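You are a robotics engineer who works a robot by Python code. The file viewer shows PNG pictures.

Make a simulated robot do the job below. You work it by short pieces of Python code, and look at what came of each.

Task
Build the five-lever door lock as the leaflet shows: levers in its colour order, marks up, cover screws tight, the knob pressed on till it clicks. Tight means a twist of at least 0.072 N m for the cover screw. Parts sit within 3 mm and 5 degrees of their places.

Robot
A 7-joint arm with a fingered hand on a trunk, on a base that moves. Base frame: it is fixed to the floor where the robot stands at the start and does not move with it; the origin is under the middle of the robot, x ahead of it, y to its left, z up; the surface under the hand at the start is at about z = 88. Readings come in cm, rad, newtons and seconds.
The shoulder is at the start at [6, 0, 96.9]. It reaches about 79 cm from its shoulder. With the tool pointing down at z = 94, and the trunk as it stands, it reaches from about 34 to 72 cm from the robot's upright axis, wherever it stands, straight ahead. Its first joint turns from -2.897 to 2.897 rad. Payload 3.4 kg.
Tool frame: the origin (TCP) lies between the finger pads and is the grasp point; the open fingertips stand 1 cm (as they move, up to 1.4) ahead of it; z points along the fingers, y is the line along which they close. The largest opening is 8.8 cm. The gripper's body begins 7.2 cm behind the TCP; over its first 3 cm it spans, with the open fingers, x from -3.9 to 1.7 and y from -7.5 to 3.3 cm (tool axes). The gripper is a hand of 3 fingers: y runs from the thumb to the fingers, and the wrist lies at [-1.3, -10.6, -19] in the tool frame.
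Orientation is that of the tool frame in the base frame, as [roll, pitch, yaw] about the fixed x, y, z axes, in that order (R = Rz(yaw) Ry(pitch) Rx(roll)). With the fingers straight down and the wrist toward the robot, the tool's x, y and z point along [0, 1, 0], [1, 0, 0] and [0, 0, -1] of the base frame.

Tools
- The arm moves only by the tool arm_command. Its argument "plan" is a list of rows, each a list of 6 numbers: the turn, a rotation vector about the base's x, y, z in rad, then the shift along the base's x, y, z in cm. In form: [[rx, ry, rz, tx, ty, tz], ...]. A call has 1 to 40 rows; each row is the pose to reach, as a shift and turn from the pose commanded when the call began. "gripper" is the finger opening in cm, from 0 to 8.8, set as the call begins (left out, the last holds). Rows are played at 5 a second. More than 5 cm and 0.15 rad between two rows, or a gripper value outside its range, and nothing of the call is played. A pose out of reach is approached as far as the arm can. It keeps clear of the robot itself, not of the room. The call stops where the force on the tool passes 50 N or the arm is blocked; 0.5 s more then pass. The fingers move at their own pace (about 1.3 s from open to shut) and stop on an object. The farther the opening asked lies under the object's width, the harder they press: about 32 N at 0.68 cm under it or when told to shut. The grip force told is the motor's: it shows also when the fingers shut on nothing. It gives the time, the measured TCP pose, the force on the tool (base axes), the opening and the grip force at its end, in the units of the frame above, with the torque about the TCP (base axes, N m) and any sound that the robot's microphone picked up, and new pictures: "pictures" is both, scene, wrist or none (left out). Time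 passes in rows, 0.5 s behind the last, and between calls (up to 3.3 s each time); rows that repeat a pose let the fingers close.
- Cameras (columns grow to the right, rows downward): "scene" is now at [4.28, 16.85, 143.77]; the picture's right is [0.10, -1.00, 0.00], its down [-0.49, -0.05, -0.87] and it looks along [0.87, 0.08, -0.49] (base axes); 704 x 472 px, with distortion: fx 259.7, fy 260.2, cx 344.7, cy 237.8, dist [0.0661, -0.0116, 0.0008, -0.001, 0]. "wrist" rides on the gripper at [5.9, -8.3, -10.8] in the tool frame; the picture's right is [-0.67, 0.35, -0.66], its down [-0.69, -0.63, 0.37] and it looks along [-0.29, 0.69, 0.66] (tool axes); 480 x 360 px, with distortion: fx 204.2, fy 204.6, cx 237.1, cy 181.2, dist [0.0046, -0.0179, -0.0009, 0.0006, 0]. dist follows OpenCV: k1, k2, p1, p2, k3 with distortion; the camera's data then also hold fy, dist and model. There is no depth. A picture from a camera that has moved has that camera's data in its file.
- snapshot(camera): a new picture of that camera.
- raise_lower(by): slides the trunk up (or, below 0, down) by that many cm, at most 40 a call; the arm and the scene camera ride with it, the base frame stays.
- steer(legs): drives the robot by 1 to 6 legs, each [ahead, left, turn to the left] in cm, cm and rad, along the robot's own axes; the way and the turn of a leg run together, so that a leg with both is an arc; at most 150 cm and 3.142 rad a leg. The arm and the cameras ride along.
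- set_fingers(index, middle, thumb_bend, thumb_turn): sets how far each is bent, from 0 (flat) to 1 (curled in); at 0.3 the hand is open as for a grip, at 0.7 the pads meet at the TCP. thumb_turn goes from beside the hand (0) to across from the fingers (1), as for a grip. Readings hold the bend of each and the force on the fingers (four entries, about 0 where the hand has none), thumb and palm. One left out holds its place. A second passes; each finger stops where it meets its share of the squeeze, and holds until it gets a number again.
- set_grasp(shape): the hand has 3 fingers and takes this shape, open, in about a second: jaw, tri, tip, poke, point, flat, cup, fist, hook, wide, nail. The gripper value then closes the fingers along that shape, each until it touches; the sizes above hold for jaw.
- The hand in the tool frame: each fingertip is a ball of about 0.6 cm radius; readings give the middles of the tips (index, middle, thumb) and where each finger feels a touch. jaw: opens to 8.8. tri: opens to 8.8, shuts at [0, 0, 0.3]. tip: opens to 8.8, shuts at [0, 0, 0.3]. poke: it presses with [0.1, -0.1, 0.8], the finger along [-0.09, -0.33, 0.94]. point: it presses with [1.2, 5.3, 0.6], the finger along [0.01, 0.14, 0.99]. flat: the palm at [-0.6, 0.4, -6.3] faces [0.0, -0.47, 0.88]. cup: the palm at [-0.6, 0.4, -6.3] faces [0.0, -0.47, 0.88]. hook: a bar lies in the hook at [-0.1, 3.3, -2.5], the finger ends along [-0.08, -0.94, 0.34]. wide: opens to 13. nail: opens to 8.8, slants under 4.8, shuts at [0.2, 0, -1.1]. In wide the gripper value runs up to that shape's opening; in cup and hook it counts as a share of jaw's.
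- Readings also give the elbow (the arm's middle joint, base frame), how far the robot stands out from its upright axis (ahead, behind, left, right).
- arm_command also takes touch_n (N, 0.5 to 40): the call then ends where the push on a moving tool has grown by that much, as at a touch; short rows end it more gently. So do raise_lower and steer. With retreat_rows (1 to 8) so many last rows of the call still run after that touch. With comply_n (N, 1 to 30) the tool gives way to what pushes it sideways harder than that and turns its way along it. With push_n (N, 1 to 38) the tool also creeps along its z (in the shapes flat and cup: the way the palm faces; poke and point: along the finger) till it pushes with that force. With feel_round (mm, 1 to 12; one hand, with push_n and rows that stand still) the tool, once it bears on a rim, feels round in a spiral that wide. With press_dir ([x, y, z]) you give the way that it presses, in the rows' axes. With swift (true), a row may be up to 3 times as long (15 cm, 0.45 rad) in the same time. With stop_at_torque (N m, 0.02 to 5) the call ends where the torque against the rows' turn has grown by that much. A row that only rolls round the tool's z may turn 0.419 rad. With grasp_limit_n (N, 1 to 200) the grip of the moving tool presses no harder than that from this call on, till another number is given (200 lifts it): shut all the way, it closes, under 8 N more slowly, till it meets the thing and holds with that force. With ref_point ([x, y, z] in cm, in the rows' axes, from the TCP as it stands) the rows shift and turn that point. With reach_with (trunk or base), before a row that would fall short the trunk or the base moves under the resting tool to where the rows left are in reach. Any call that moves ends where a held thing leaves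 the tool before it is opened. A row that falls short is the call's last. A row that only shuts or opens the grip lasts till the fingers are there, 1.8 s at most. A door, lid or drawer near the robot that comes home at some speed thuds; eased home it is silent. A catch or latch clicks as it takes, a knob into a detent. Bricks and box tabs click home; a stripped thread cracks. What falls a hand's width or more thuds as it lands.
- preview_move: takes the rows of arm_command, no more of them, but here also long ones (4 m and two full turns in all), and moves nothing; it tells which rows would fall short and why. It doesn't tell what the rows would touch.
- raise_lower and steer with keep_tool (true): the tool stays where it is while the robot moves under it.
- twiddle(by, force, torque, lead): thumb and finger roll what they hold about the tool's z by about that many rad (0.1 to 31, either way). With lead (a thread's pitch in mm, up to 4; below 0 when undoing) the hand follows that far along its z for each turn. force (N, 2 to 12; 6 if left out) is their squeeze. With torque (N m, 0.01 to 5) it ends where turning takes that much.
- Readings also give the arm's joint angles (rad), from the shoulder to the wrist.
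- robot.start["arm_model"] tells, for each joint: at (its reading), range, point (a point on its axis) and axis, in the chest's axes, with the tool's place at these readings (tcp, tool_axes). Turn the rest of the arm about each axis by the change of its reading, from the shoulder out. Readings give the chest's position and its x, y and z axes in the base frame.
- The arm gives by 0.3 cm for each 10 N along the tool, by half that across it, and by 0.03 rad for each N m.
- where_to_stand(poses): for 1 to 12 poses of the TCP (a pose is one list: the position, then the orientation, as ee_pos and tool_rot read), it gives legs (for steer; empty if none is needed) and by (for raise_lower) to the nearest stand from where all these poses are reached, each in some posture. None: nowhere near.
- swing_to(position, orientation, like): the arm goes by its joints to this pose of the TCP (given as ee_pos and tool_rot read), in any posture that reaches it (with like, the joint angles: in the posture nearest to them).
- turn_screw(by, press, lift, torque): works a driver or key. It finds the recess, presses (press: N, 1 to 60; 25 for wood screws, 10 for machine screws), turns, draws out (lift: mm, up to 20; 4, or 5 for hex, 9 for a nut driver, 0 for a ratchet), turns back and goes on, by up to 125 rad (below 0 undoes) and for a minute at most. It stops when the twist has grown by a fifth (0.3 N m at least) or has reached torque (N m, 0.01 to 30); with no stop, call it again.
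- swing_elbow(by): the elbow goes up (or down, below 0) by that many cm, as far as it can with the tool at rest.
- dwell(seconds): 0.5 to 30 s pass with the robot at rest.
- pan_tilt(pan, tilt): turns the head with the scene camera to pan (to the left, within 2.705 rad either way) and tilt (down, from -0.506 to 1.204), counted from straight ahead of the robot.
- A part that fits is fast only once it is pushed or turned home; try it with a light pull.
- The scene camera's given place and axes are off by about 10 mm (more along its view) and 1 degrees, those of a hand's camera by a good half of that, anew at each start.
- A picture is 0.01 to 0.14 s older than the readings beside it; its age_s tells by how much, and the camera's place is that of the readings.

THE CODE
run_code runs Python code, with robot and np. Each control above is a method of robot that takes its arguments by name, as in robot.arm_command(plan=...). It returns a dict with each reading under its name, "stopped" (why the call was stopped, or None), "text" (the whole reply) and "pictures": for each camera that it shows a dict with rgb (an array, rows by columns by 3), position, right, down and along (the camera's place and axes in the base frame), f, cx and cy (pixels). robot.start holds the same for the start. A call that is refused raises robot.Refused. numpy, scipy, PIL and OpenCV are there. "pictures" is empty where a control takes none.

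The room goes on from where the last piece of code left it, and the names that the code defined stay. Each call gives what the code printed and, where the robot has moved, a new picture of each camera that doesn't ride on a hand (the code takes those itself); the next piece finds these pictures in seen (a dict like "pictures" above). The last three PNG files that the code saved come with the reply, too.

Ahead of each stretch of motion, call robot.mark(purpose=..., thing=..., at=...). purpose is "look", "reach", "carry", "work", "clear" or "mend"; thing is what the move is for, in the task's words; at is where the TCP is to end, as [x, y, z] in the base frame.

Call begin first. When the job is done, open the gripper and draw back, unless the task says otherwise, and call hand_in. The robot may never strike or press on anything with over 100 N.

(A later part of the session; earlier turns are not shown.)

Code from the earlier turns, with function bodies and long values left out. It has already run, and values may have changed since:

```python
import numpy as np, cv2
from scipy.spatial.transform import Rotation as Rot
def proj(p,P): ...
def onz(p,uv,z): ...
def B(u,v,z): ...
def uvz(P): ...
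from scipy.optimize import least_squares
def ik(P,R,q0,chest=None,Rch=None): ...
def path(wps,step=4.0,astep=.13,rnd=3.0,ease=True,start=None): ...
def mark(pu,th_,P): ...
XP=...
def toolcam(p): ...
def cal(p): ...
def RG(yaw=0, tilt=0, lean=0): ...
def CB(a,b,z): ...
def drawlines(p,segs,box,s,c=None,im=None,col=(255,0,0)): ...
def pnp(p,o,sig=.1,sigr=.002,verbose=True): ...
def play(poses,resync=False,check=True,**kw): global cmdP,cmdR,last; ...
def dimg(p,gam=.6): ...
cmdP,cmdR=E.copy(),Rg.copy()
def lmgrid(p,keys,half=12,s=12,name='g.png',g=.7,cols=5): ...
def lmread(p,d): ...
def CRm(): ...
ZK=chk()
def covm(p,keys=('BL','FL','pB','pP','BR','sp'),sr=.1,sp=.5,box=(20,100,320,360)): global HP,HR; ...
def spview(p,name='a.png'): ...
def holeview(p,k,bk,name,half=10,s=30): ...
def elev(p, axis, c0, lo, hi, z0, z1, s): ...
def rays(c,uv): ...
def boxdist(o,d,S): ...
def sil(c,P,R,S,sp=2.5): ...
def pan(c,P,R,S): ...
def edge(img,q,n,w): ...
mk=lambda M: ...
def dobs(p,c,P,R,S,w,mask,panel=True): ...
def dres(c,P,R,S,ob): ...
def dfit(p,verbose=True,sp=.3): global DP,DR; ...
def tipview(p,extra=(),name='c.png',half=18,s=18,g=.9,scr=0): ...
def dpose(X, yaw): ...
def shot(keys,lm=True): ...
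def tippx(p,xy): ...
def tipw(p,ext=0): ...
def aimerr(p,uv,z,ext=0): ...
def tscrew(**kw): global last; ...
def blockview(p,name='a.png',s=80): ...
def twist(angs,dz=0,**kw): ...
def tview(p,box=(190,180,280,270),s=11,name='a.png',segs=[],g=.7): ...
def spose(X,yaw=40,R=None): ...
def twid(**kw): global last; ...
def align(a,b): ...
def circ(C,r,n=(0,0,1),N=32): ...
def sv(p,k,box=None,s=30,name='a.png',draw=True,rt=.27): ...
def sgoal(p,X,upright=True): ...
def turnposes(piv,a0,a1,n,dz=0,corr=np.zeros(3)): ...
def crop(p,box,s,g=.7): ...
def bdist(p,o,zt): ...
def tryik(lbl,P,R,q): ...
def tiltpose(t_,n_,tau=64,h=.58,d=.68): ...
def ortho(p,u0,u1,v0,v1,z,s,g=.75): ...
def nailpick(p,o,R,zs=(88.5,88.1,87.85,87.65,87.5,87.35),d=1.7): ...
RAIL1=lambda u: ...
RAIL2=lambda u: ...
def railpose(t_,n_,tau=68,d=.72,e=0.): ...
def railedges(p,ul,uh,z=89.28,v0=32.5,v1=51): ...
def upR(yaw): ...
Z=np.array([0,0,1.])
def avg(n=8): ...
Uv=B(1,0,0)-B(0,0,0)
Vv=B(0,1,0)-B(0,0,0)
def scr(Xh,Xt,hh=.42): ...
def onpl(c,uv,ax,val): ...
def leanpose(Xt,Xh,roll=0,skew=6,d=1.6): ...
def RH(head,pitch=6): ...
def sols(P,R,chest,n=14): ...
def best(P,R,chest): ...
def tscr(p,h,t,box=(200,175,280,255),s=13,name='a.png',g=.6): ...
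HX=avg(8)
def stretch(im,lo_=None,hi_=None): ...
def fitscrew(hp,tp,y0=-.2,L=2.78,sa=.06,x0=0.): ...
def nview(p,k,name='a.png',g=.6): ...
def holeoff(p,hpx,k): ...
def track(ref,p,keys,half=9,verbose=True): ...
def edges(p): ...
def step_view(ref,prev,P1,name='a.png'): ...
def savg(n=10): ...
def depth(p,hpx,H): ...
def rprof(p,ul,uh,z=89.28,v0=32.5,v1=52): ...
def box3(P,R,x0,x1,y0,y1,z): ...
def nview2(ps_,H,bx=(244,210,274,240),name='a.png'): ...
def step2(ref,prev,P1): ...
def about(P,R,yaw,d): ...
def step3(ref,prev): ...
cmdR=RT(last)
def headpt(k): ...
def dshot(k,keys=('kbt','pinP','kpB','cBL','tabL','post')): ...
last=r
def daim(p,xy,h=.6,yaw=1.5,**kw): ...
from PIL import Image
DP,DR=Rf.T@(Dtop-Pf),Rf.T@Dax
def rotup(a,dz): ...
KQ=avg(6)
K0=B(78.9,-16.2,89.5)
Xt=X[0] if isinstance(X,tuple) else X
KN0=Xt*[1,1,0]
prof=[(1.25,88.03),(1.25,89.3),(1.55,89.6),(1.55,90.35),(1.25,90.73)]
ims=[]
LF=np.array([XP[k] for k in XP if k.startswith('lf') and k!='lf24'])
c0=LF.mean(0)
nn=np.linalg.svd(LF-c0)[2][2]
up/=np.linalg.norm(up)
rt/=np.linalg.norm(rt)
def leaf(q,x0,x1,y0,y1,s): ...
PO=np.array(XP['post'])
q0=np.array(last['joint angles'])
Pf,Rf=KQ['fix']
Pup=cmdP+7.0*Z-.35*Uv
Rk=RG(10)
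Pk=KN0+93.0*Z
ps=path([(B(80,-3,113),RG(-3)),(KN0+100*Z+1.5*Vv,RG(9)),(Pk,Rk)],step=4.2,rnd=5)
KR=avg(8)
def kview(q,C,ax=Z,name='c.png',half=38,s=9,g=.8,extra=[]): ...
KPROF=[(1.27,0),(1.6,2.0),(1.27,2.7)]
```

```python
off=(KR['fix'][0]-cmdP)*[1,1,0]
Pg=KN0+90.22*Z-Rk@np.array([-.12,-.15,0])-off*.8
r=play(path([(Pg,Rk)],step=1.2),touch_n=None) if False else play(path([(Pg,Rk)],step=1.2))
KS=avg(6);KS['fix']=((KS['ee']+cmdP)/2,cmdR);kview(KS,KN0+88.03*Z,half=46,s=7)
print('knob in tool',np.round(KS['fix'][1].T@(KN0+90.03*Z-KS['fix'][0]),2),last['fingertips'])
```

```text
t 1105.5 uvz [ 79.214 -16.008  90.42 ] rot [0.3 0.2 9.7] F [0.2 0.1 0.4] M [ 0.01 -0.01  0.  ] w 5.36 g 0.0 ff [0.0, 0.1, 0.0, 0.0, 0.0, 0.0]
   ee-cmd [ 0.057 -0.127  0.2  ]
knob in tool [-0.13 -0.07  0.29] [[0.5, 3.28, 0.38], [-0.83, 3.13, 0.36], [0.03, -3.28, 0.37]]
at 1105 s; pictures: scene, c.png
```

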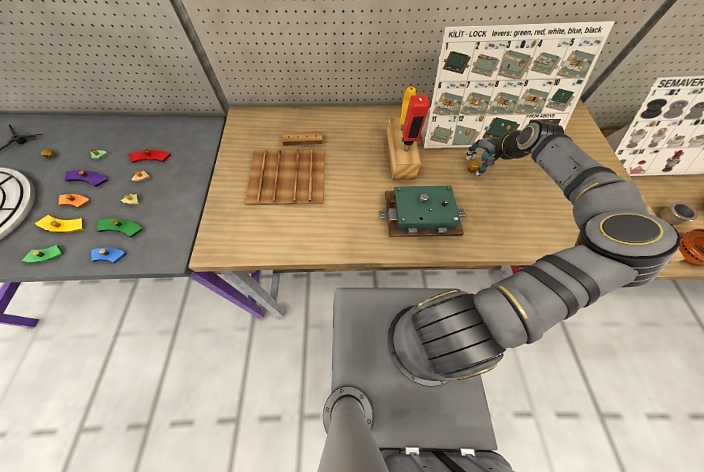

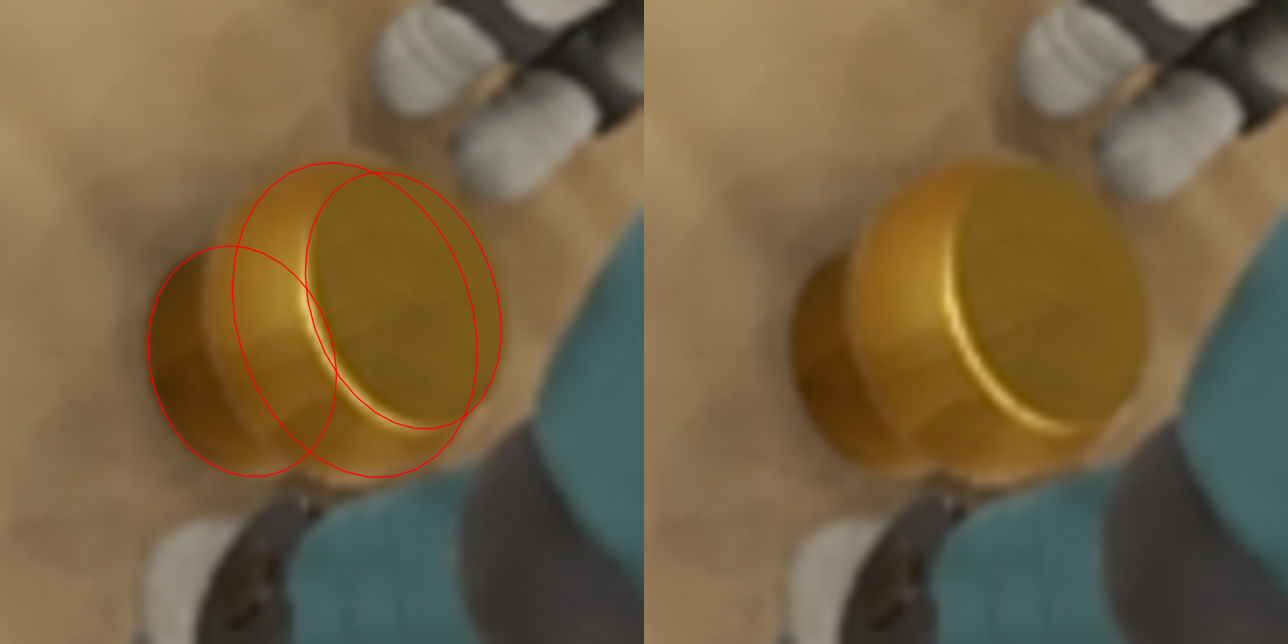

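```python
r=play([(Pg,Rk)]*2,gripper=0,grasp_limit_n=14)
KT=avg(8);KT['fix']=KS['fix'];kview(KT,KN0+88.03*Z,half=46,s=7)
print(last['fingertips'])
```

```text
t 1107.5 uvz [ 79.2   -16.026  90.42 ] rot [0.3 0.3 9.7] F [ 0.8 -0.6 -0.7] M [-0.02 -0.02  0.  ] w 2.32 g 11.9 ff [7.0, 4.0, 0.1, 0.0, 10.9, 0.0]
   > mean force: [0.0, 0.13, 0.26]
   > touch: [[0.51, 1.38, 0.26], [-0.81, 1.33, 0.41], [0.05, -1.69, 0.28]]
   ee-cmd [ 0.044 -0.145  0.2  ]
[[0.5, 1.7, 0.33], [-1.0, 1.62, 0.46], [0.03, -2.1, 0.32]]
at 1107 s; pictures: scene, c.png
```

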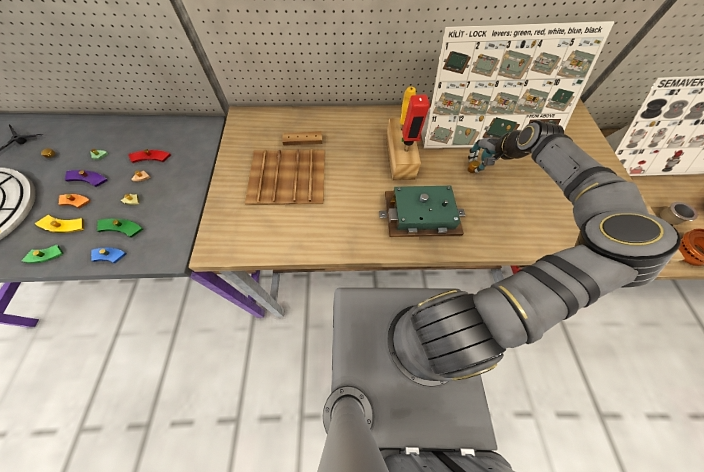

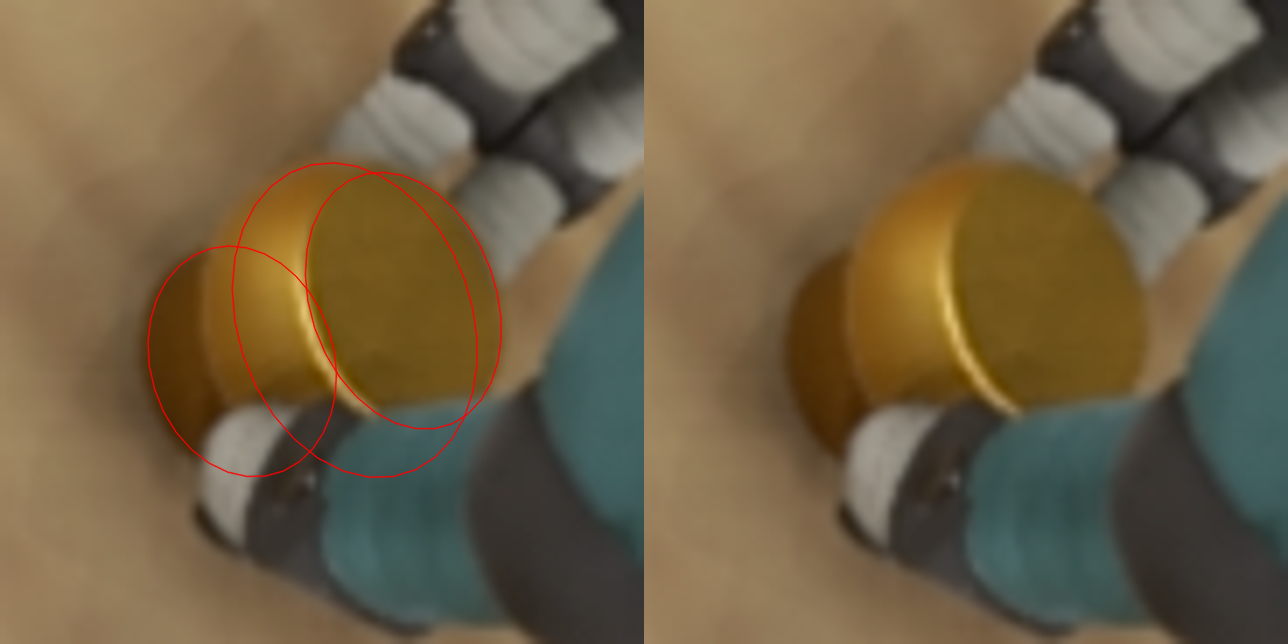

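```python
KNT=KS['fix'][1].T@(KN0+88.03*Z-KS['fix'][0])+np.array([.04,-.02,0]);print(KNT)
Rp=RG(10.9)
def kpose(X,R): return (X-R@KNT,R)
Pn,_=kpose(PO+2.4*Z,Rp)
d=(PO-KN0)*[1,1,0];d/=np.linalg.norm(d)
ps=path([(cmdP+2.0*Z,None),(cmdP+9.3*Z+6*d,Rp),(Pn+.6*Z-2.5*d,Rp),(Pn,Rp)],step=3.2,rnd=3)
print([uvz(P+R@KNT).round(1).tolist() for P,R in ps])
mark('carry','knob onto its post',Pn-3.9*Z)
r=play(ps)
KU=avg(10);KU['fix']=((KU['ee']+cmdP)/2,cmdR)
Image.fromarray(dimg(KU)['rgb']).resize((1440,1080),Image.BICUBIC).save('b.png')
def sq(C,h=.4): 
    Q=[C+h*(a*(CB(1,0,0)-CB(0,0,0))+b*(CB(0,1,0)-CB(0,0,0))) for a,b in((1,1),(1,-1),(-1,-1),(-1,1),(1,1))];return list(zip(Q[:-1],Q[1:]))
Pf,Rf=KU['fix'];kview(KU,Pf+Rf@KNT,half=56,s=6,extra=sq(PO))
lmgrid(KU,('kpB','post','kFR','kbt','kBL','kFL','pinP','cBL'),cols=8,half=14,s=6)
print(last['fingertips'],last['joint angles'])
```

```text
[-0.087 -0.093  2.29 ]
[[79.1, -16.0, 89.5], [77.9, -15.1, 91.7], [76.5, -14.0, 93.9], [75.1, -12.8, 95.9], [73.3, -11.4, 97.1], [71.2, -9.7, 97.3], [69.0, -8.0, 97.4], [66.8, -6.3, 97.5], [64.6, -4.5, 97.5], [63.3, -3.5, 97.2], [62.7, -3.1, 97.0]]
t 1110.0 uvz [62.85  -3.081 99.49 ] rot [-0.1 -0.2 10.7] F [ 0.6  0.2 -1.5] M [-0.04 -0.01  0.01] w 2.25 g 14.5 ff [9.4, 5.0, 0.0, 0.1, 14.3, 0.1]
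   > touch: [[0.5, 1.36, 0.33], [-0.79, 1.24, 0.25], [0.17, -1.66, 0.19]]
   ee-cmd [ 0.036 -0.082  0.213]
[[0.5, 1.7, 0.33], [-0.91, 1.6, 0.31], [-0.01, -2.08, 0.13]] [1.988, 0.784, 1.691, 2.323, -0.93, 0.489, 0.066]
at 1110 s; pictures: scene, b.png, c.png, g.png
```

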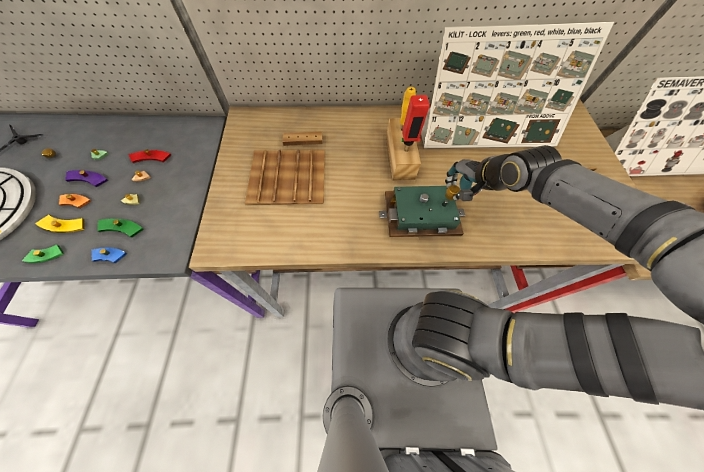

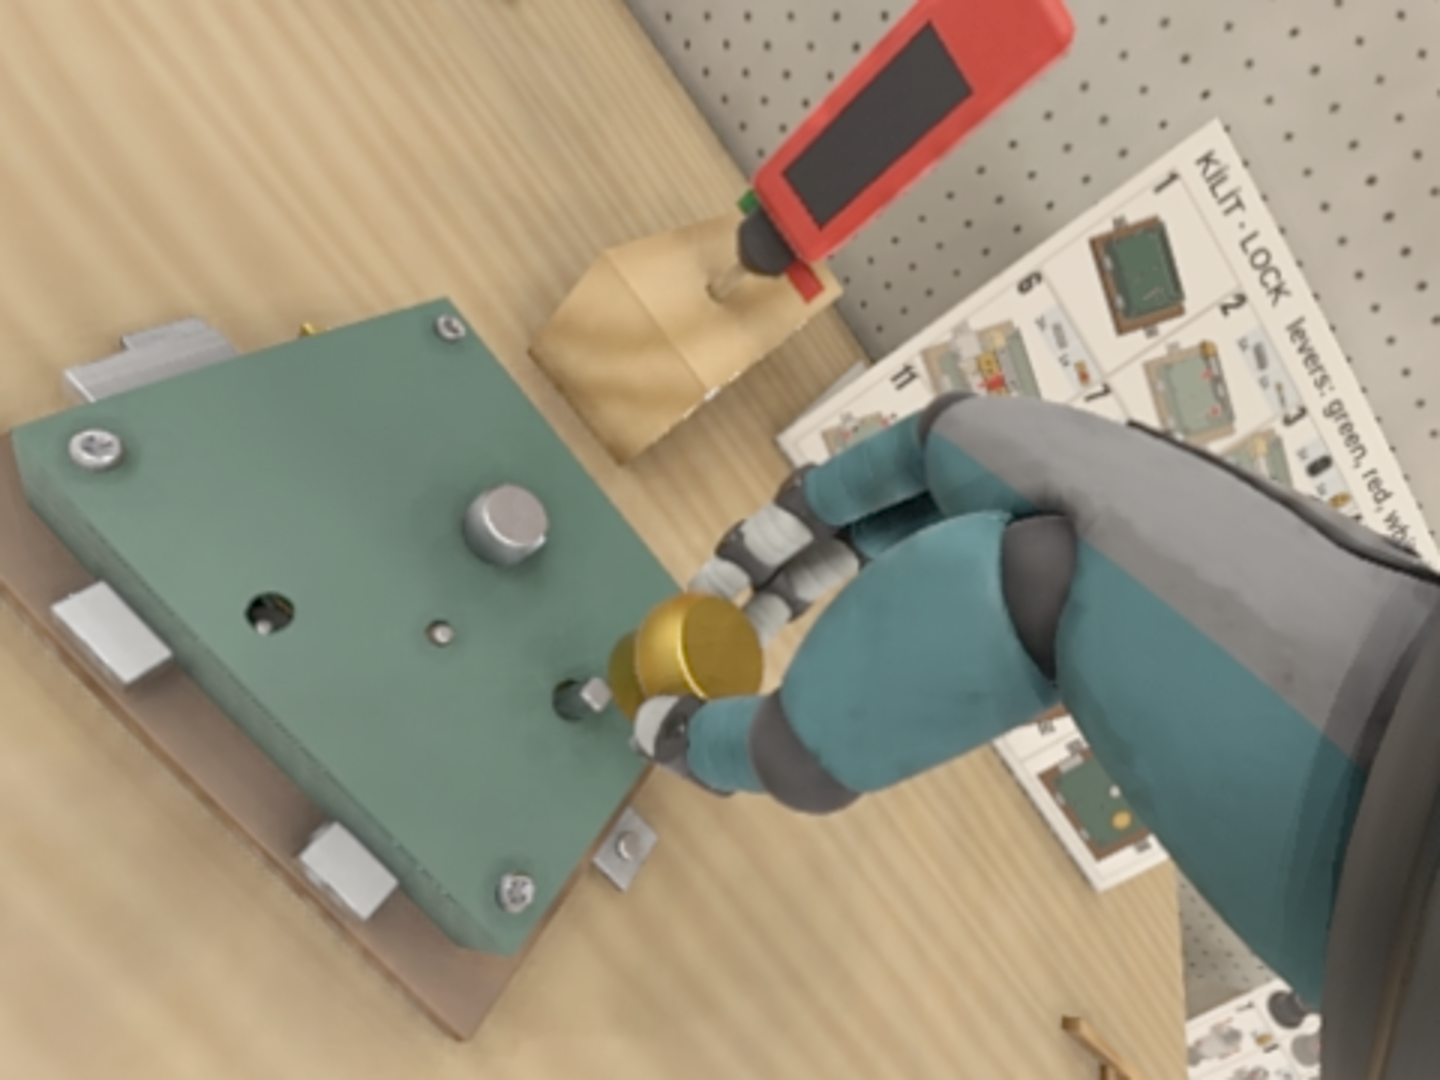

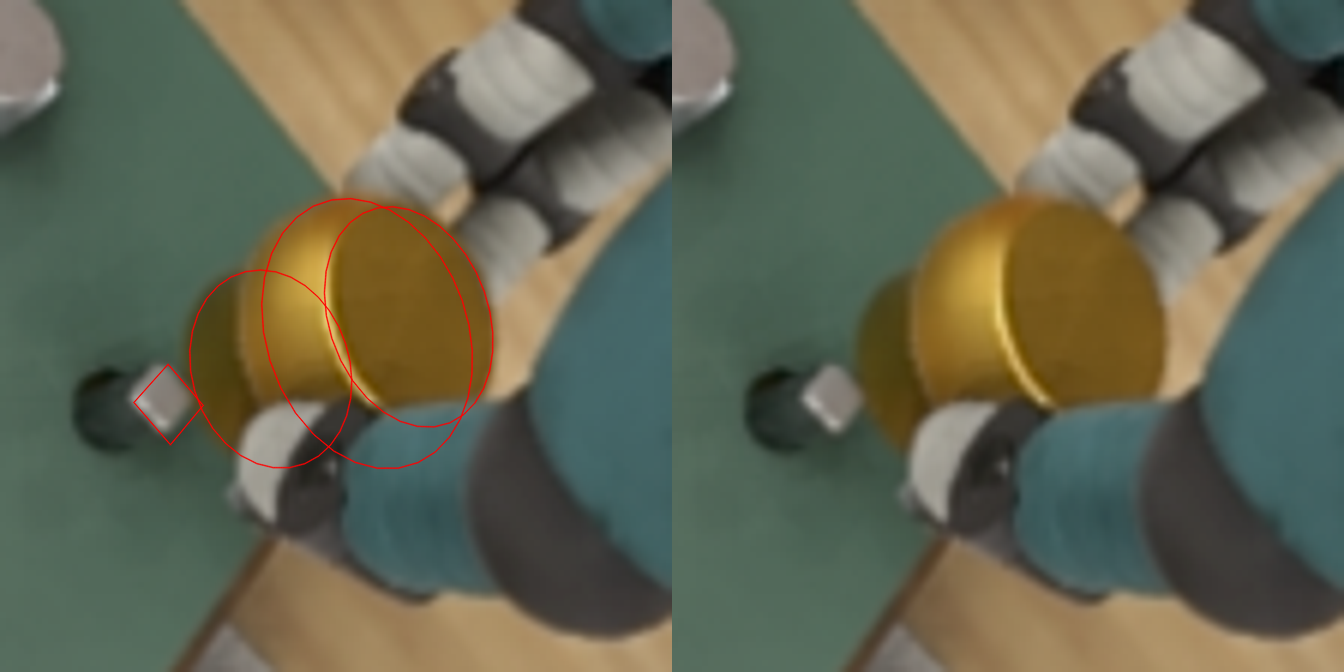

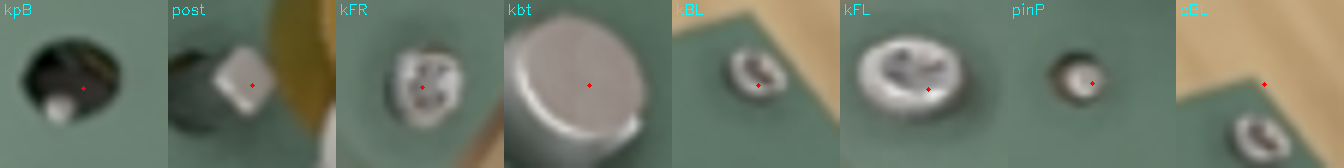

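```python
print({k:uvz(np.array(XP[k])).round(2).tolist() for k in ('kpB','post','kFR','kbt','kBL','kFL','pinP','cBL','tabR')})
lmgrid(KU,('kpB','post','pinP','kbt','cBL','tabR'),cols=3,half=17,s=13)
Pf,Rf=KU['fix'];KPROF=[(1.27,0),(1.6,1.5),(1.6,2.3),(1.27,2.7)];kview(KU,Pf+Rf@KNT,ax=-Rf[:,2],half=33,s=10)
```

```text
{'kpB': [58.46, 3.64, 93.06], 'post': [62.74, -3.1, 94.59], 'kFR': [58.24, -5.23, 93.06], 'kbt': [64.47, 2.25, 94.5], 'kBL': [68.04, 8.71, 93.06], 'kFL': [58.03, 8.53, 93.06], 'pinP': [61.09, 0.87, 93.41], 'cBL': [69.0, 9.79, 93.06], 'tabR': [63.28, -9.45, 88.49]}
at 1110 s; pictures: g.png, c.png
```

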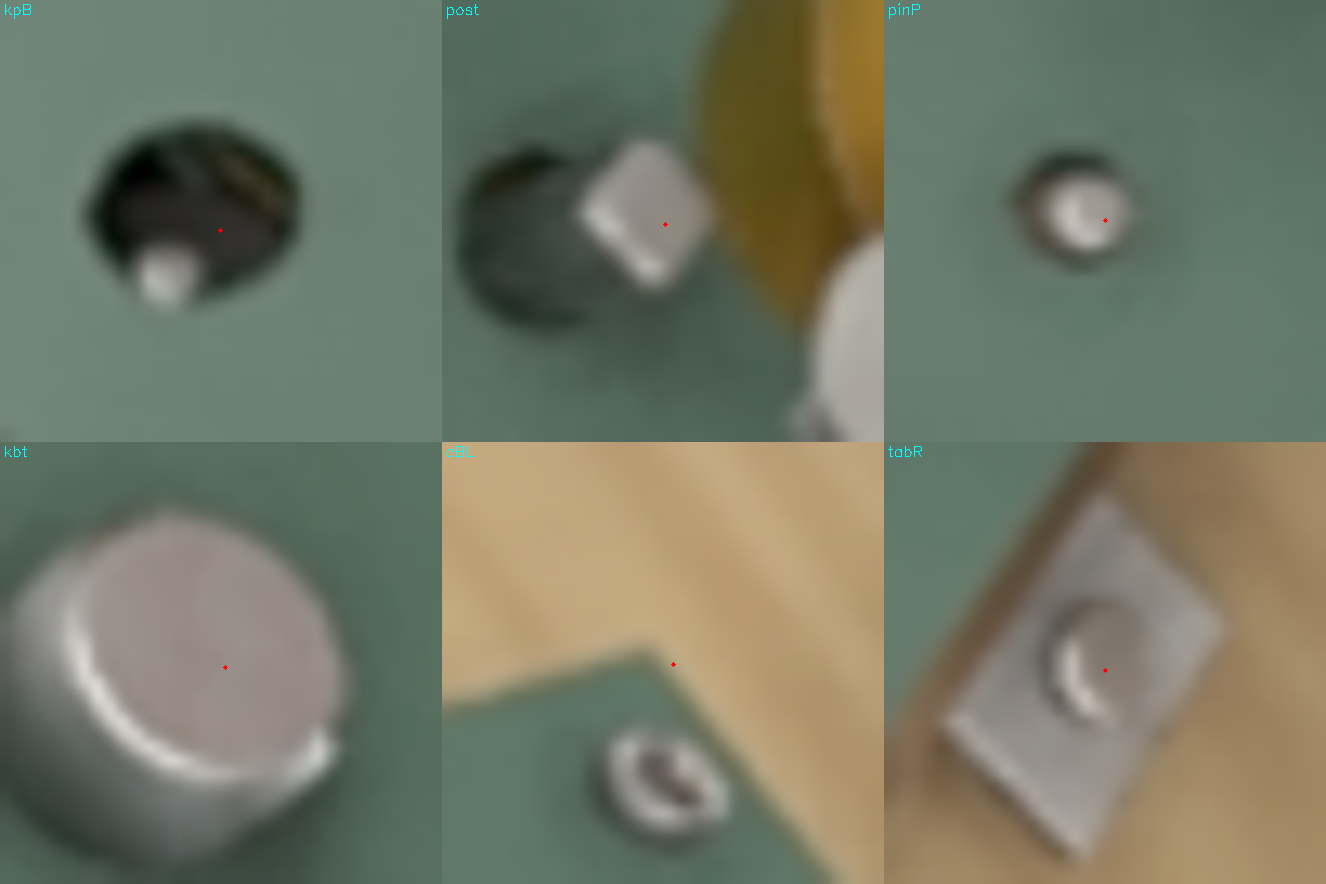

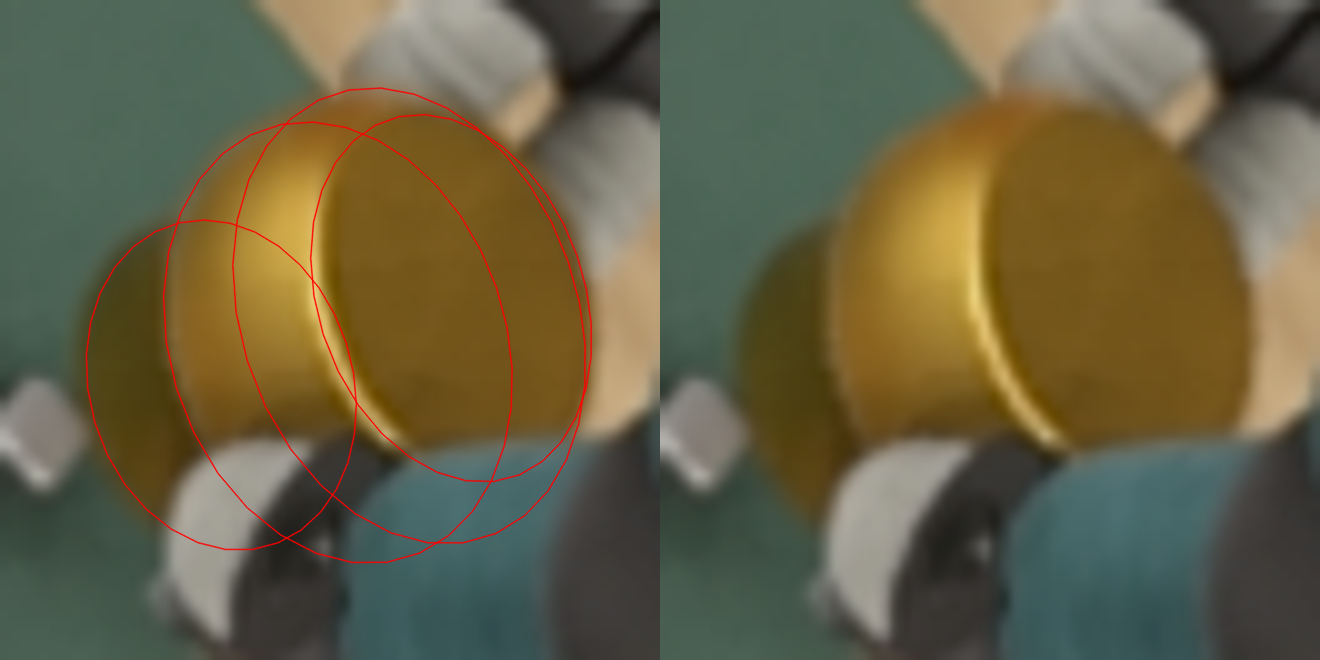

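```python
from scipy.ndimage import map_coordinates
TH=np.linspace(0,2*np.pi,181)[:-1]
def kring(c,C,R,r,z): return proj(c,C+(np.c_[r*np.cos(TH),r*np.sin(TH),np.full(len(TH),z)])@R.T)
def kmodel(c,C,R,S):
    base=kring(c,C,R,S[0],0.)
    cap=np.vstack([kring(c,C,R,S[1],S[2]),kring(c,C,R,S[1],S[3]),kring(c,C,R,S[4]+.02,S[5])])
    top=kring(c,C,R,S[6],S[5])
    return dict(base=base,cap=cap,top=top)
def kobs(q,c,C,R,S,ranges,w=2.5):
    M=kmodel(c,C,R,S);im=q['rgb'].astype(float);ob=[]
    for part,rs in ranges.items():
        for a0,a1 in rs:
            for a in np.arange(a0,a1+.1,4.):
                n=np.array([np.cos(np.radians(a)),-np.sin(np.radians(a))]);P=M[part];p=P[np.argmax(P@n)]
                ts=np.arange(-w,w+.01,.1);pts=p+ts[:,None]*n
                f=lambda P_:np.stack([map_coordinates(im[...,k],[P_[:,1],P_[:,0]],order=3,mode='nearest',prefilter=False) for k in range(3)],1)
                d=f(pts+.5*n)-f(pts-.5*n)
                g=(d.sum(1) if part=='top' else np.linalg.norm(d,axis=1))
                i=np.argmax(g)
                if 0<i<len(ts)-1: ob.append((part,n,pts[i]@n,pts[i]))
    return ob
def kres(c,C,R,S,ob):
    M=kmodel(c,C,R,S);return np.array([(M[p]@n).max()-h for p,n,h,_ in ob])
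RUP=np.diag([1.,-1,-1])
S0=np.array([1.27,1.6,1.5,2.2,1.27,2.7,1.2])
rgS={'base':[(125,250)],'cap':[(-30,85),(110,235)],'top':[(130,250)]}
rgT={'base':[(125,215)],'cap':[(-15,40),(110,205)],'top':[(135,225)]}
def tosup(q): 
    Pf,Rf=q['fix'];return Rf.T@(KN0+88.03*Z-Pf),Rf.T@np.eye(3)
data=[(KS,rgS),(KR,rgS)]
x=np.r_[S0,np.zeros(6)]
for w in (3,2):
    obs=[]
    for i,(q,rg) in enumerate(data):
        C,R=tosup(q);obs.append(kobs(q,toolcam(q),C+x[7+3*i:10+3*i],R,x[:7],rg,w))
    def f(x):
        o=[]
        for i,(q,rg) in enumerate(data):
            C,R=tosup(q);o.append(kres(toolcam(q),C+x[7+3*i:10+3*i],R,x[:7],obs[i])/.25)
        return np.r_[np.concatenate(o),(x[:7]-S0)/.2,x[7:]/.06]
    s=least_squares(f,x,loss='soft_l1');x=s.x
print(np.round(x,3),'res',np.median(np.abs(s.fun[:-13]))*.25);KSH=x[:7].copy()
def kfit(q,C,R,rg=rgT,sp=.15,verbose=True):
    c=toolcam(q)
    C0=C.copy()
    for w in (3,2):
        ob=kobs(q,c,C,R,KSH,rg,w)
        g=lambda y:(C+y[:3]+R[:,2]*2-Rot.from_rotvec([y[3],y[4],0]).as_matrix()@R[:,2]*2,Rot.from_rotvec([y[3],y[4],0]).as_matrix()@R)
        s=least_squares(lambda y:np.r_[kres(c,*g(y),KSH,ob)/.25,y[:3]/sp,y[3:]/.1],np.zeros(5),loss='soft_l1')
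        C,R=g(s.x)
    if verbose: print('knob base',np.round(C,3),'cap mid',np.round(C+2*R[:,2],3),'base leans to x,y deg',np.round(np.degrees(-R[:2,2]),2),'res %.2f'%(np.median(np.abs(s.fun[:-5]))*.25),len(ob))
    q['knob']=(C,R);q['kob']=ob;return C,R
C,R=tosup(KS);C=C+x[7:10]
kfit(KS,C,R,rgS);kfit(KS,C,R,rgT);Ct,Rt=kfit(KT,C,R);Cu,Ru=kfit(KU,Ct,Rt)
def kshow(q,half=33,s=10):
    c=toolcam(q);C,R=q['knob'];uv=proj(c,C+1.4*R[:,2]).astype(int);box=(uv[0]-half,uv[1]-half,uv[0]+half,uv[1]+half)
    segs=sum([circ(C+z*R[:,2],r,R[:,2]) for r,z in ((KSH[0],0),(KSH[1],KSH[2]),(KSH[1],KSH[3]),(KSH[6],KSH[5]))],[])
    im=drawlines(dimg(q,.8),segs,box,s,c=c)
    for _,_,_,p in q['kob']: cv2.circle(im,tuple(((p+.5-box[:2])*s-.5).astype(int).tolist()),2,(0,255,255),-1)
    return im
Image.fromarray(np.hstack([kshow(KS),kshow(KU)])).save('c.png')
o=lmread(KU,{'kpB':(194,212),'post':(647,212),'pinP':(1087,211),'kbt':(208,645),'cBL':(649,645),'tabR':(1108,660)})
pnp(KU,o)
```

```text
[ 1.278  1.552  1.477  2.241  1.263  2.788  1.245  0.045 -0.012 -0.019  0.009  0.021  0.028] res 0.11092211024077514
knob base [-0.089 -0.095  2.252] cap mid [-0.07  -0.096  0.252] base leans to x,y deg [-0.55  0.02] res 0.11 124
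knob base [-0.094 -0.094  2.262] cap mid [-0.071 -0.089  0.262] base leans to x,y deg [-0.65 -0.14] res 0.10 84
knob base [-0.068 -0.165  2.266] cap mid [-0.06  -0.151  0.266] base leans to x,y deg [-0.22 -0.41] res 0.10 84
knob base [-0.01  -0.156  2.277] cap mid [-0.037 -0.12   0.278] base leans to x,y deg [ 0.79 -1.04] res 0.09 82
pnp [ 0.004 -0.102 -0.154] [ 0.039  0.02  -0.037] {'kpB': [-0.0, 0.3], 'post': [0.4, -0.1], 'pinP': [-0.0, -0.4], 'kbt': [-0.0, 0.4], 'cBL': [0.2, 0.0], 'tabR': [-1.0, -0.0]}
at 1110 s; pictures: c.png
```

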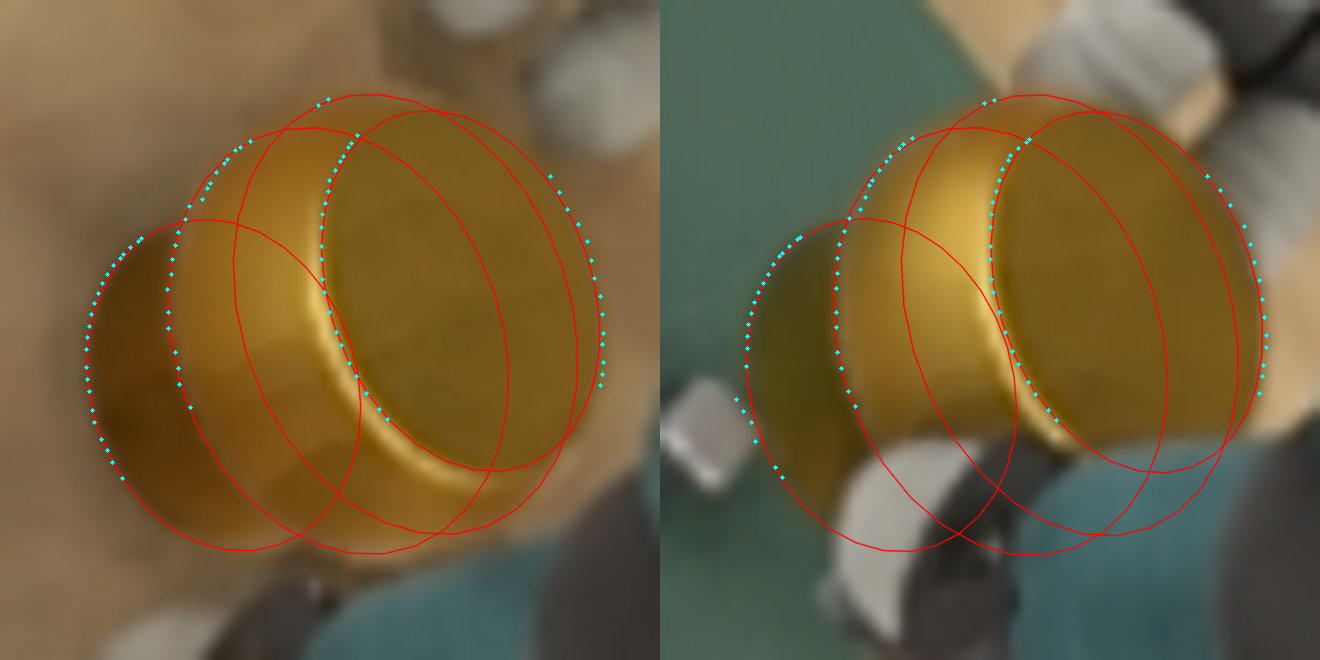

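```python
XP['postK']=onz(cal(KU),o['post'],PO[2]);PO=np.array(XP['postK']);print('post',uvz(PO))
def kerr(q):
    Pf,Rf=q['fix'];C,R=q['knob'];Bw=Pf+Rf@C;ax=Rf@R[:,2]
    print('knob base - post top',uvz(Bw-PO),'axis tilt uv deg',np.round(np.degrees(uvz(ax)[:2]),2));return Bw-PO,ax
e,ax=kerr(KU)
w_=np.cross(ax,Z)*.9;Rn=Rot.from_rotvec(w_).as_matrix()@cmdR
KB_=KU['knob'][0]
Bc=cmdP+cmdR@KB_-e+.3*Z
Pn=Bc-Rn@KB_
r=play(path([(Pn,Rn)],step=.9))
KV=avg(10);KV['fix']=(KU['fix'][0]-KU['cmd'][0]+cmdP,cmdR.copy());KV['fix']=(KV['fix'][0],KU['fix'][1]@KU['cmd'][1].T@cmdR)
TK=['kpB','pinP','kbt','kFL','kFR','kBL','cBL','tabR']
track(KU,KV,TK);kfit(KV,*KU['knob']);e,ax=kerr(KV)
Image.fromarray(kshow(KV,half=45,s=9)).save('c.png')
```

```text
post [62.703 -3.085 94.587]
knob base - post top [ 0.005 -0.138  2.471] axis tilt uv deg [ 1.02 -0.54]
t 1111.3 uvz [62.731 -3.009 97.25 ] rot [-0.6 -0.8 10.8] F [ 0.6  0.1 -1.6] M [-0.03  0.04  0.01] w 2.25 g 14.0 ff [9.4, 4.9, 0.0, 0.1, 14.2, 0.0]
   > touch: [[0.53, 1.46, 0.31], [-0.81, 1.28, 0.31], [0.04, -1.66, 0.16]]
   ee-cmd [-0.041 -0.168  0.143]
track n 4 rms 0.33 moved from ref [-0.023  0.166 -2.264] rot [-0.53 -0.86 -0.01]
knob base [ 0.017 -0.174  2.246] cap mid [-0.013 -0.138  0.246] base leans to x,y deg [ 0.88 -1.02] res 0.10 83
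knob base - post top [-0.006  0.031  0.237] axis tilt uv deg [ 0.16 -0.1 ]
at 1111 s; pictures: scene, c.png
```

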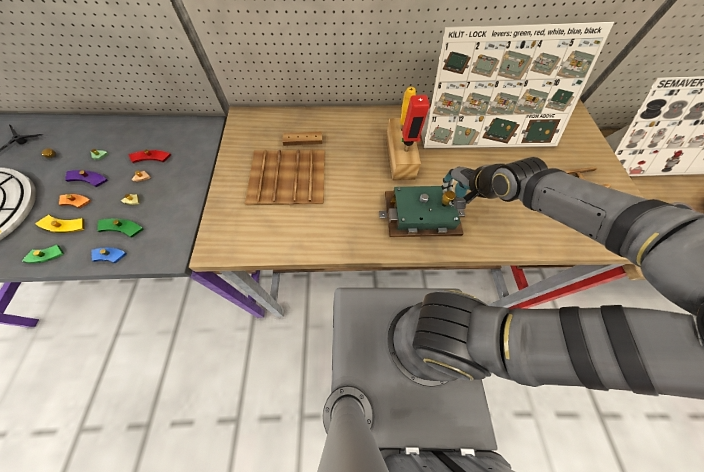

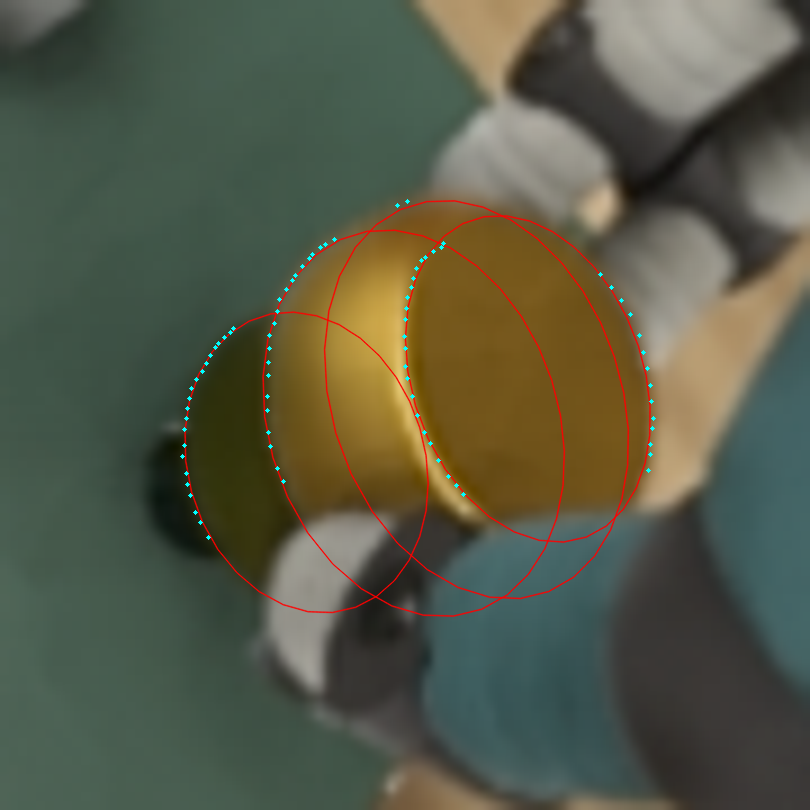

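```python
mark('work','knob: press it onto its post till it clicks',cmdP-1.65*Z)
P0=cmdP.copy()
r=play([(P0-d*Z-.015*Vv,cmdR.copy()) for d in np.arange(.15,1.66,.15)],touch_n=3)
def kcheck(ref):
    q=avg(8);q['fix']=(ref['fix'][0]-ref['ee']+q['ee'],ref['fix'][1]@ref['R'].T@q['R'])
    track(ref,q,TK);kfit(q,*ref['knob']);kerr(q);Image.fromarray(kshow(q,half=45,s=9)).save('c.png');return q
KW=kcheck(KV)
```

```text
t 1114.0 uvz [62.828 -2.975 95.89 ] rot [-0.6 -0.8 10.8] F [ 2.2 -1.5 -2.5] M [-0.02 -0.04  0.01] w 2.22 g 13.9 ff [9.0, 6.0, 0.0, 0.0, 12.6, 0.0]
   > touch: [[0.51, 1.48, 0.28], [-0.79, 1.27, 0.23], [-0.03, -1.6, 0.23]]
   > stopped in row 11: the force on the tool changed by as much as was asked
   ee-cmd [ 0.056 -0.12   0.   ]
track n 7 rms 0.28 moved from ref [ 0.051  0.027 -1.446] rot [-0.    0.03  0.04]
knob base [-0.11  -0.204  2.185] cap mid [-0.035 -0.176  0.187] base leans to x,y deg [-2.16 -0.81] res 0.16 78
knob base - post top [ 0.037 -0.073 -1.148] axis tilt uv deg [-0.57  2.85]
at 1114 s; pictures: scene, c.png
```

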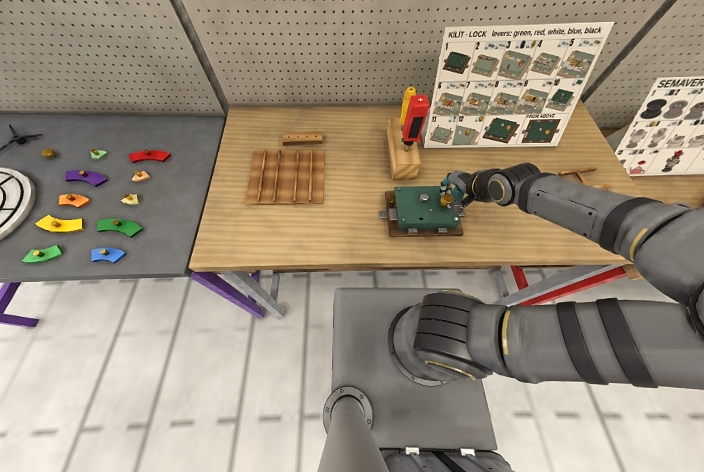

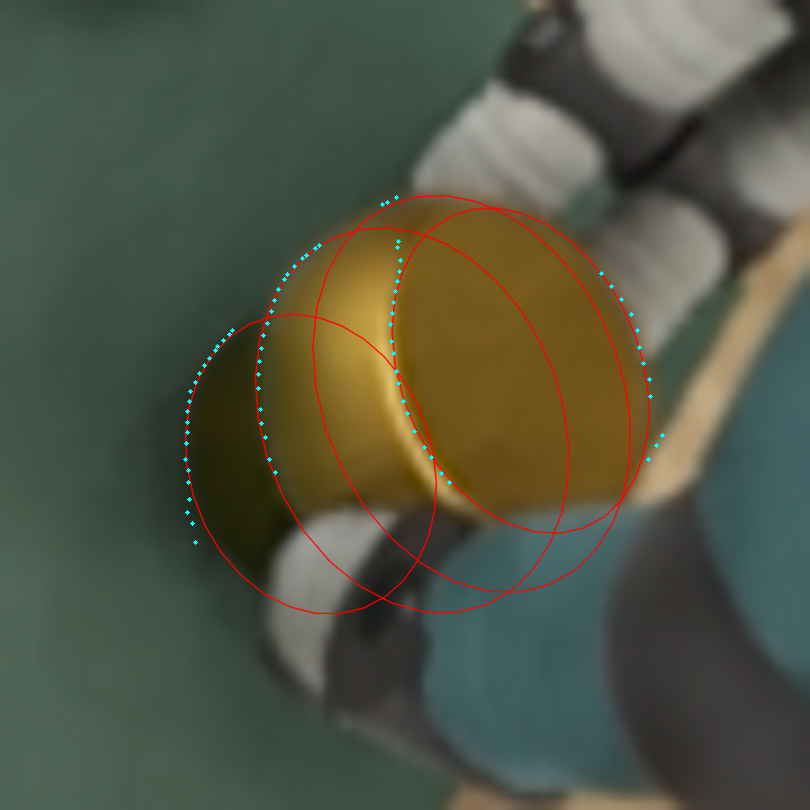

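```python
P1=cmdP+.04*Uv-.08*Vv
r=play([(P1,cmdR.copy())]*10,push_n=12,press_dir=[0,0,-1])
print(r['text'])
KX=kcheck(KV)
```

```text
t 1116.4 uvz [62.921 -3.195 95.27 ] rot [-0.7 -1.  10.8] F [ 3.6 -3.3  9.6] M [-0.02 -0.02  0.05] w 2.33 g 14.0 ff [10.5, 6.5, 0.0, 0.0, 13.6, 0.0]
   > mean force: [3.21, -1.15, 9.6]
   > touch: [[0.57, 1.43, 0.23], [-0.69, 1.29, 0.3], [-0.03, -1.64, 0.21]]
   > heard: snap
   ee-cmd [0. 0. 0.]
time_s: 1116.4
ee_pos: [62.52, 7.78, 95.27]
tool_rot: [3.126, 0.014, 1.933]
ft_force: [4.1, -2.6, 9.6]
mean force: [3.21, -1.15, 9.6]
wrist_torque: [-0.02, -0.02, 0.05]
width: 2.33
grip_force: 14.0
shape: jaw
bend: [0.59, 0.61, 0.6, 1.0]
finger forces: [10.5, 6.5, 0.0, 0.0, 13.6, 0.0]
fingertips: [[0.5, 1.7, 0.33], [-0.97, 1.56, 0.31], [0.0, -1.95, 0.12]]
touch: [[0.57, 1.43, 0.23], [-0.69, 1.29, 0.3], [-0.03, -1.64, 0.21]]
joint angles: [1.873, 0.691, 1.485, 2.368, -1.021, 0.283, 0.133]
elbow: [27.43, -4.48, 130.59]
joints allow a turn about the tool's z of: [0.349, -3.316]
trunk travel left (down, up): [-58.1, 0.9]
robot x, y, heading: [20.29, 11.36, 0.167]
stands out: [45.9, 27.5, 27.5, 27.0]
chest position: [20.24, 11.37, 110.91]
chest axes: [[0.9858, 0.1678, 0.0007], [-0.1678, 0.9858, 0.0], [-0.0007, -0.0001, 1.0]]
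head pan, tilt: [0.002, 1.1]
heard: snap
track n 5 rms 0.23 moved from ref [ 0.154 -0.03  -1.926] rot [-0.23 -0.15  0.04]
knob base [-0.07  -0.133  2.111] cap mid [-0.082 -0.09   0.111] base leans to x,y deg [ 0.35 -1.22] res 0.16 79
knob base - post top [ 0.207 -0.085 -1.553] axis tilt uv deg [0.11 0.69]
at 1116 s; pictures: scene, c.png
```

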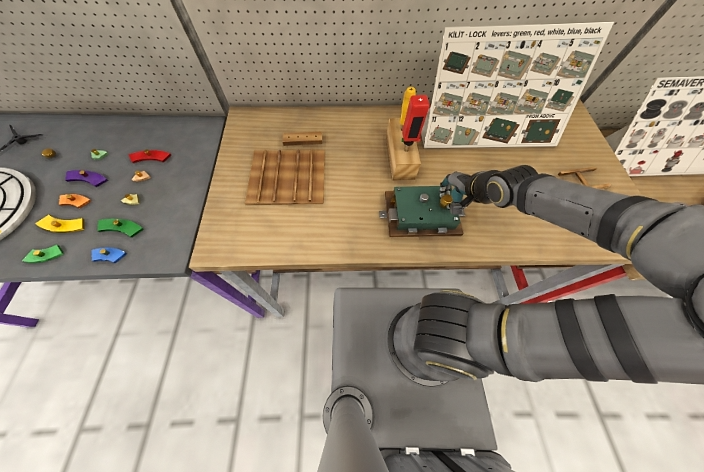

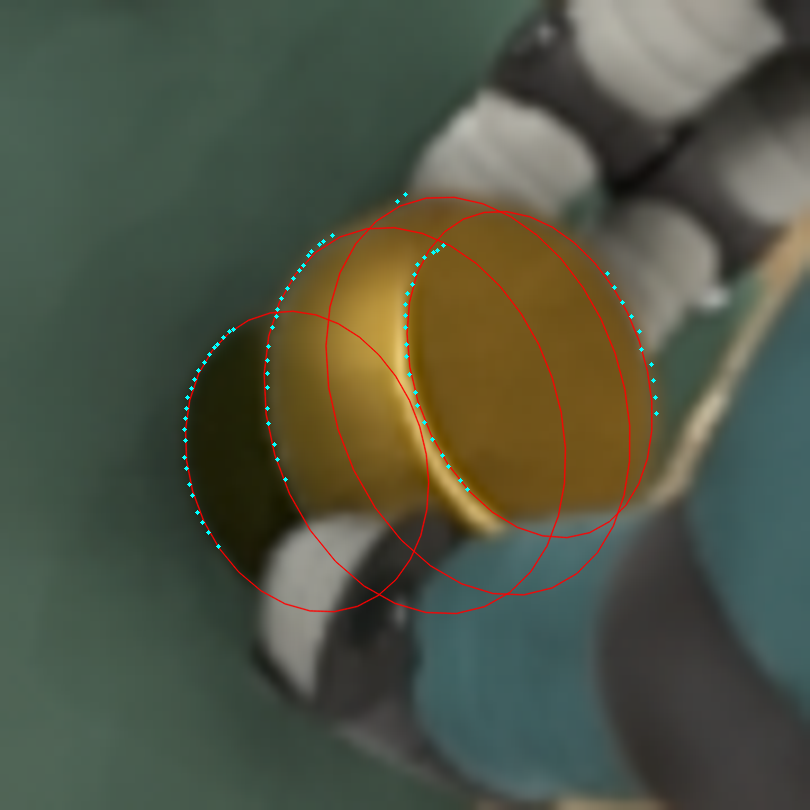

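```python
mark('work','knob: check with a light pull that it holds',cmdP+.3*Z)
P0=cmdP.copy()
r=play([(P0+d*Z+.04*Uv*min(1,d/.3),cmdR.copy()) for d in (.2,.38,.5,.58,.58,.58,.58)])
KY=kcheck(KV)
```

```text
t 1117.8 uvz [63.079 -3.05  95.36 ] rot [-0.6 -0.7 10.9] F [ 2.3 -1.6 -2. ] M [0.   0.   0.09] w 2.33 g 13.4 ff [10.0, 5.1, 0.1, 0.0, 12.9, 0.0]
   > mean force: [2.61, -0.72, -1.49]
   > touch: [[0.5, 1.37, 0.27], [-0.79, 1.34, 0.29], [-0.02, -1.57, 0.17]]
   ee-cmd [ 0.118  0.145 -0.49 ]
track n 7 rms 0.34 moved from ref [ 0.162 -0.06  -1.866] rot [0.03 0.06 0.11]
knob base [-0.042 -0.127  2.248] cap mid [-0.065 -0.096  0.249] base leans to x,y deg [ 0.64 -0.89] res 0.12 77
knob base - post top [ 0.21  -0.078 -1.63 ] axis tilt uv deg [0.06 0.08]
at 1118 s; pictures: scene, c.png
```

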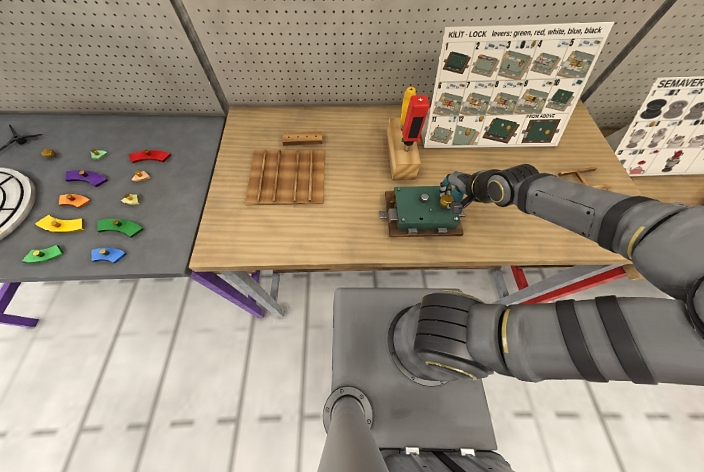

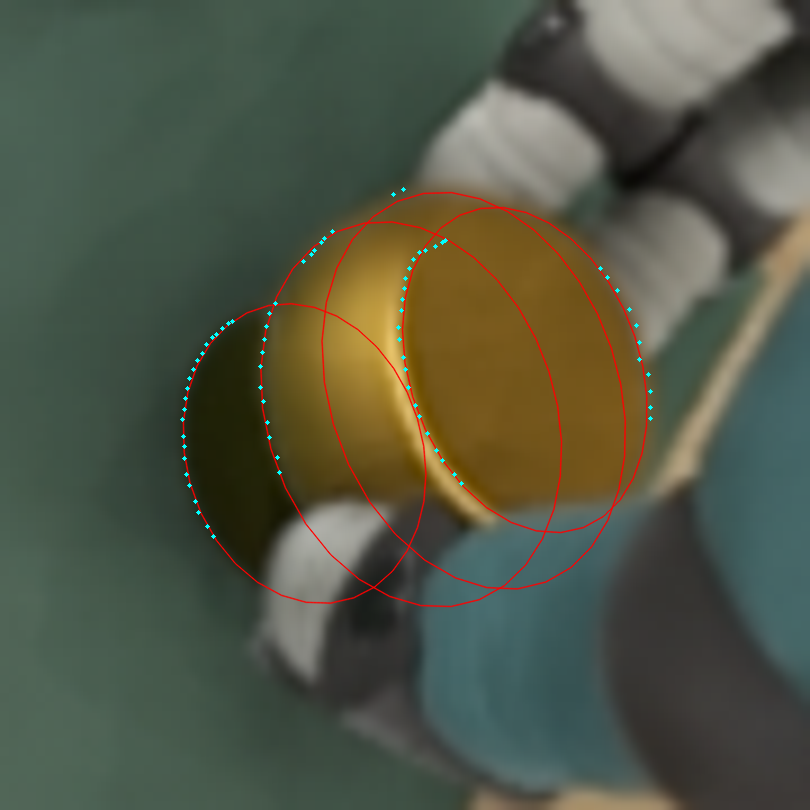

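```python
P0=cmdP.copy()
r=play([(P0+d*Z,cmdR.copy()) for d in (.12,.22,.22,.22,.22)])
KZ=kcheck(KV)
```

```text
t 1118.9 uvz [62.886 -3.107 95.49 ] rot [-0.6 -0.7 10.9] F [ 1.5 -0.1 -8.4] M [-0.01 -0.02  0.01] w 2.23 g 14.5 ff [9.5, 4.5, 0.0, 0.0, 12.4, 0.1]
   > mean force: [2.42, -0.04, -7.56]
   > touch: [[0.53, 1.41, 0.42], [-0.78, 1.33, 0.28], [0.11, -1.66, 0.18]]
   ee-cmd [-0.075  0.087 -0.58 ]
track n 7 rms 0.30 moved from ref [ 0.158 -0.066 -1.787] rot [-0.04  0.12  0.12]
knob base [-0.019 -0.116  2.311] cap mid [-0.026 -0.079  0.312] base leans to x,y deg [ 0.19 -1.05] res 0.14 79
knob base - post top [ 0.212 -0.063 -1.615] axis tilt uv deg [0.19 0.62]
at 1119 s; pictures: scene, c.png
```

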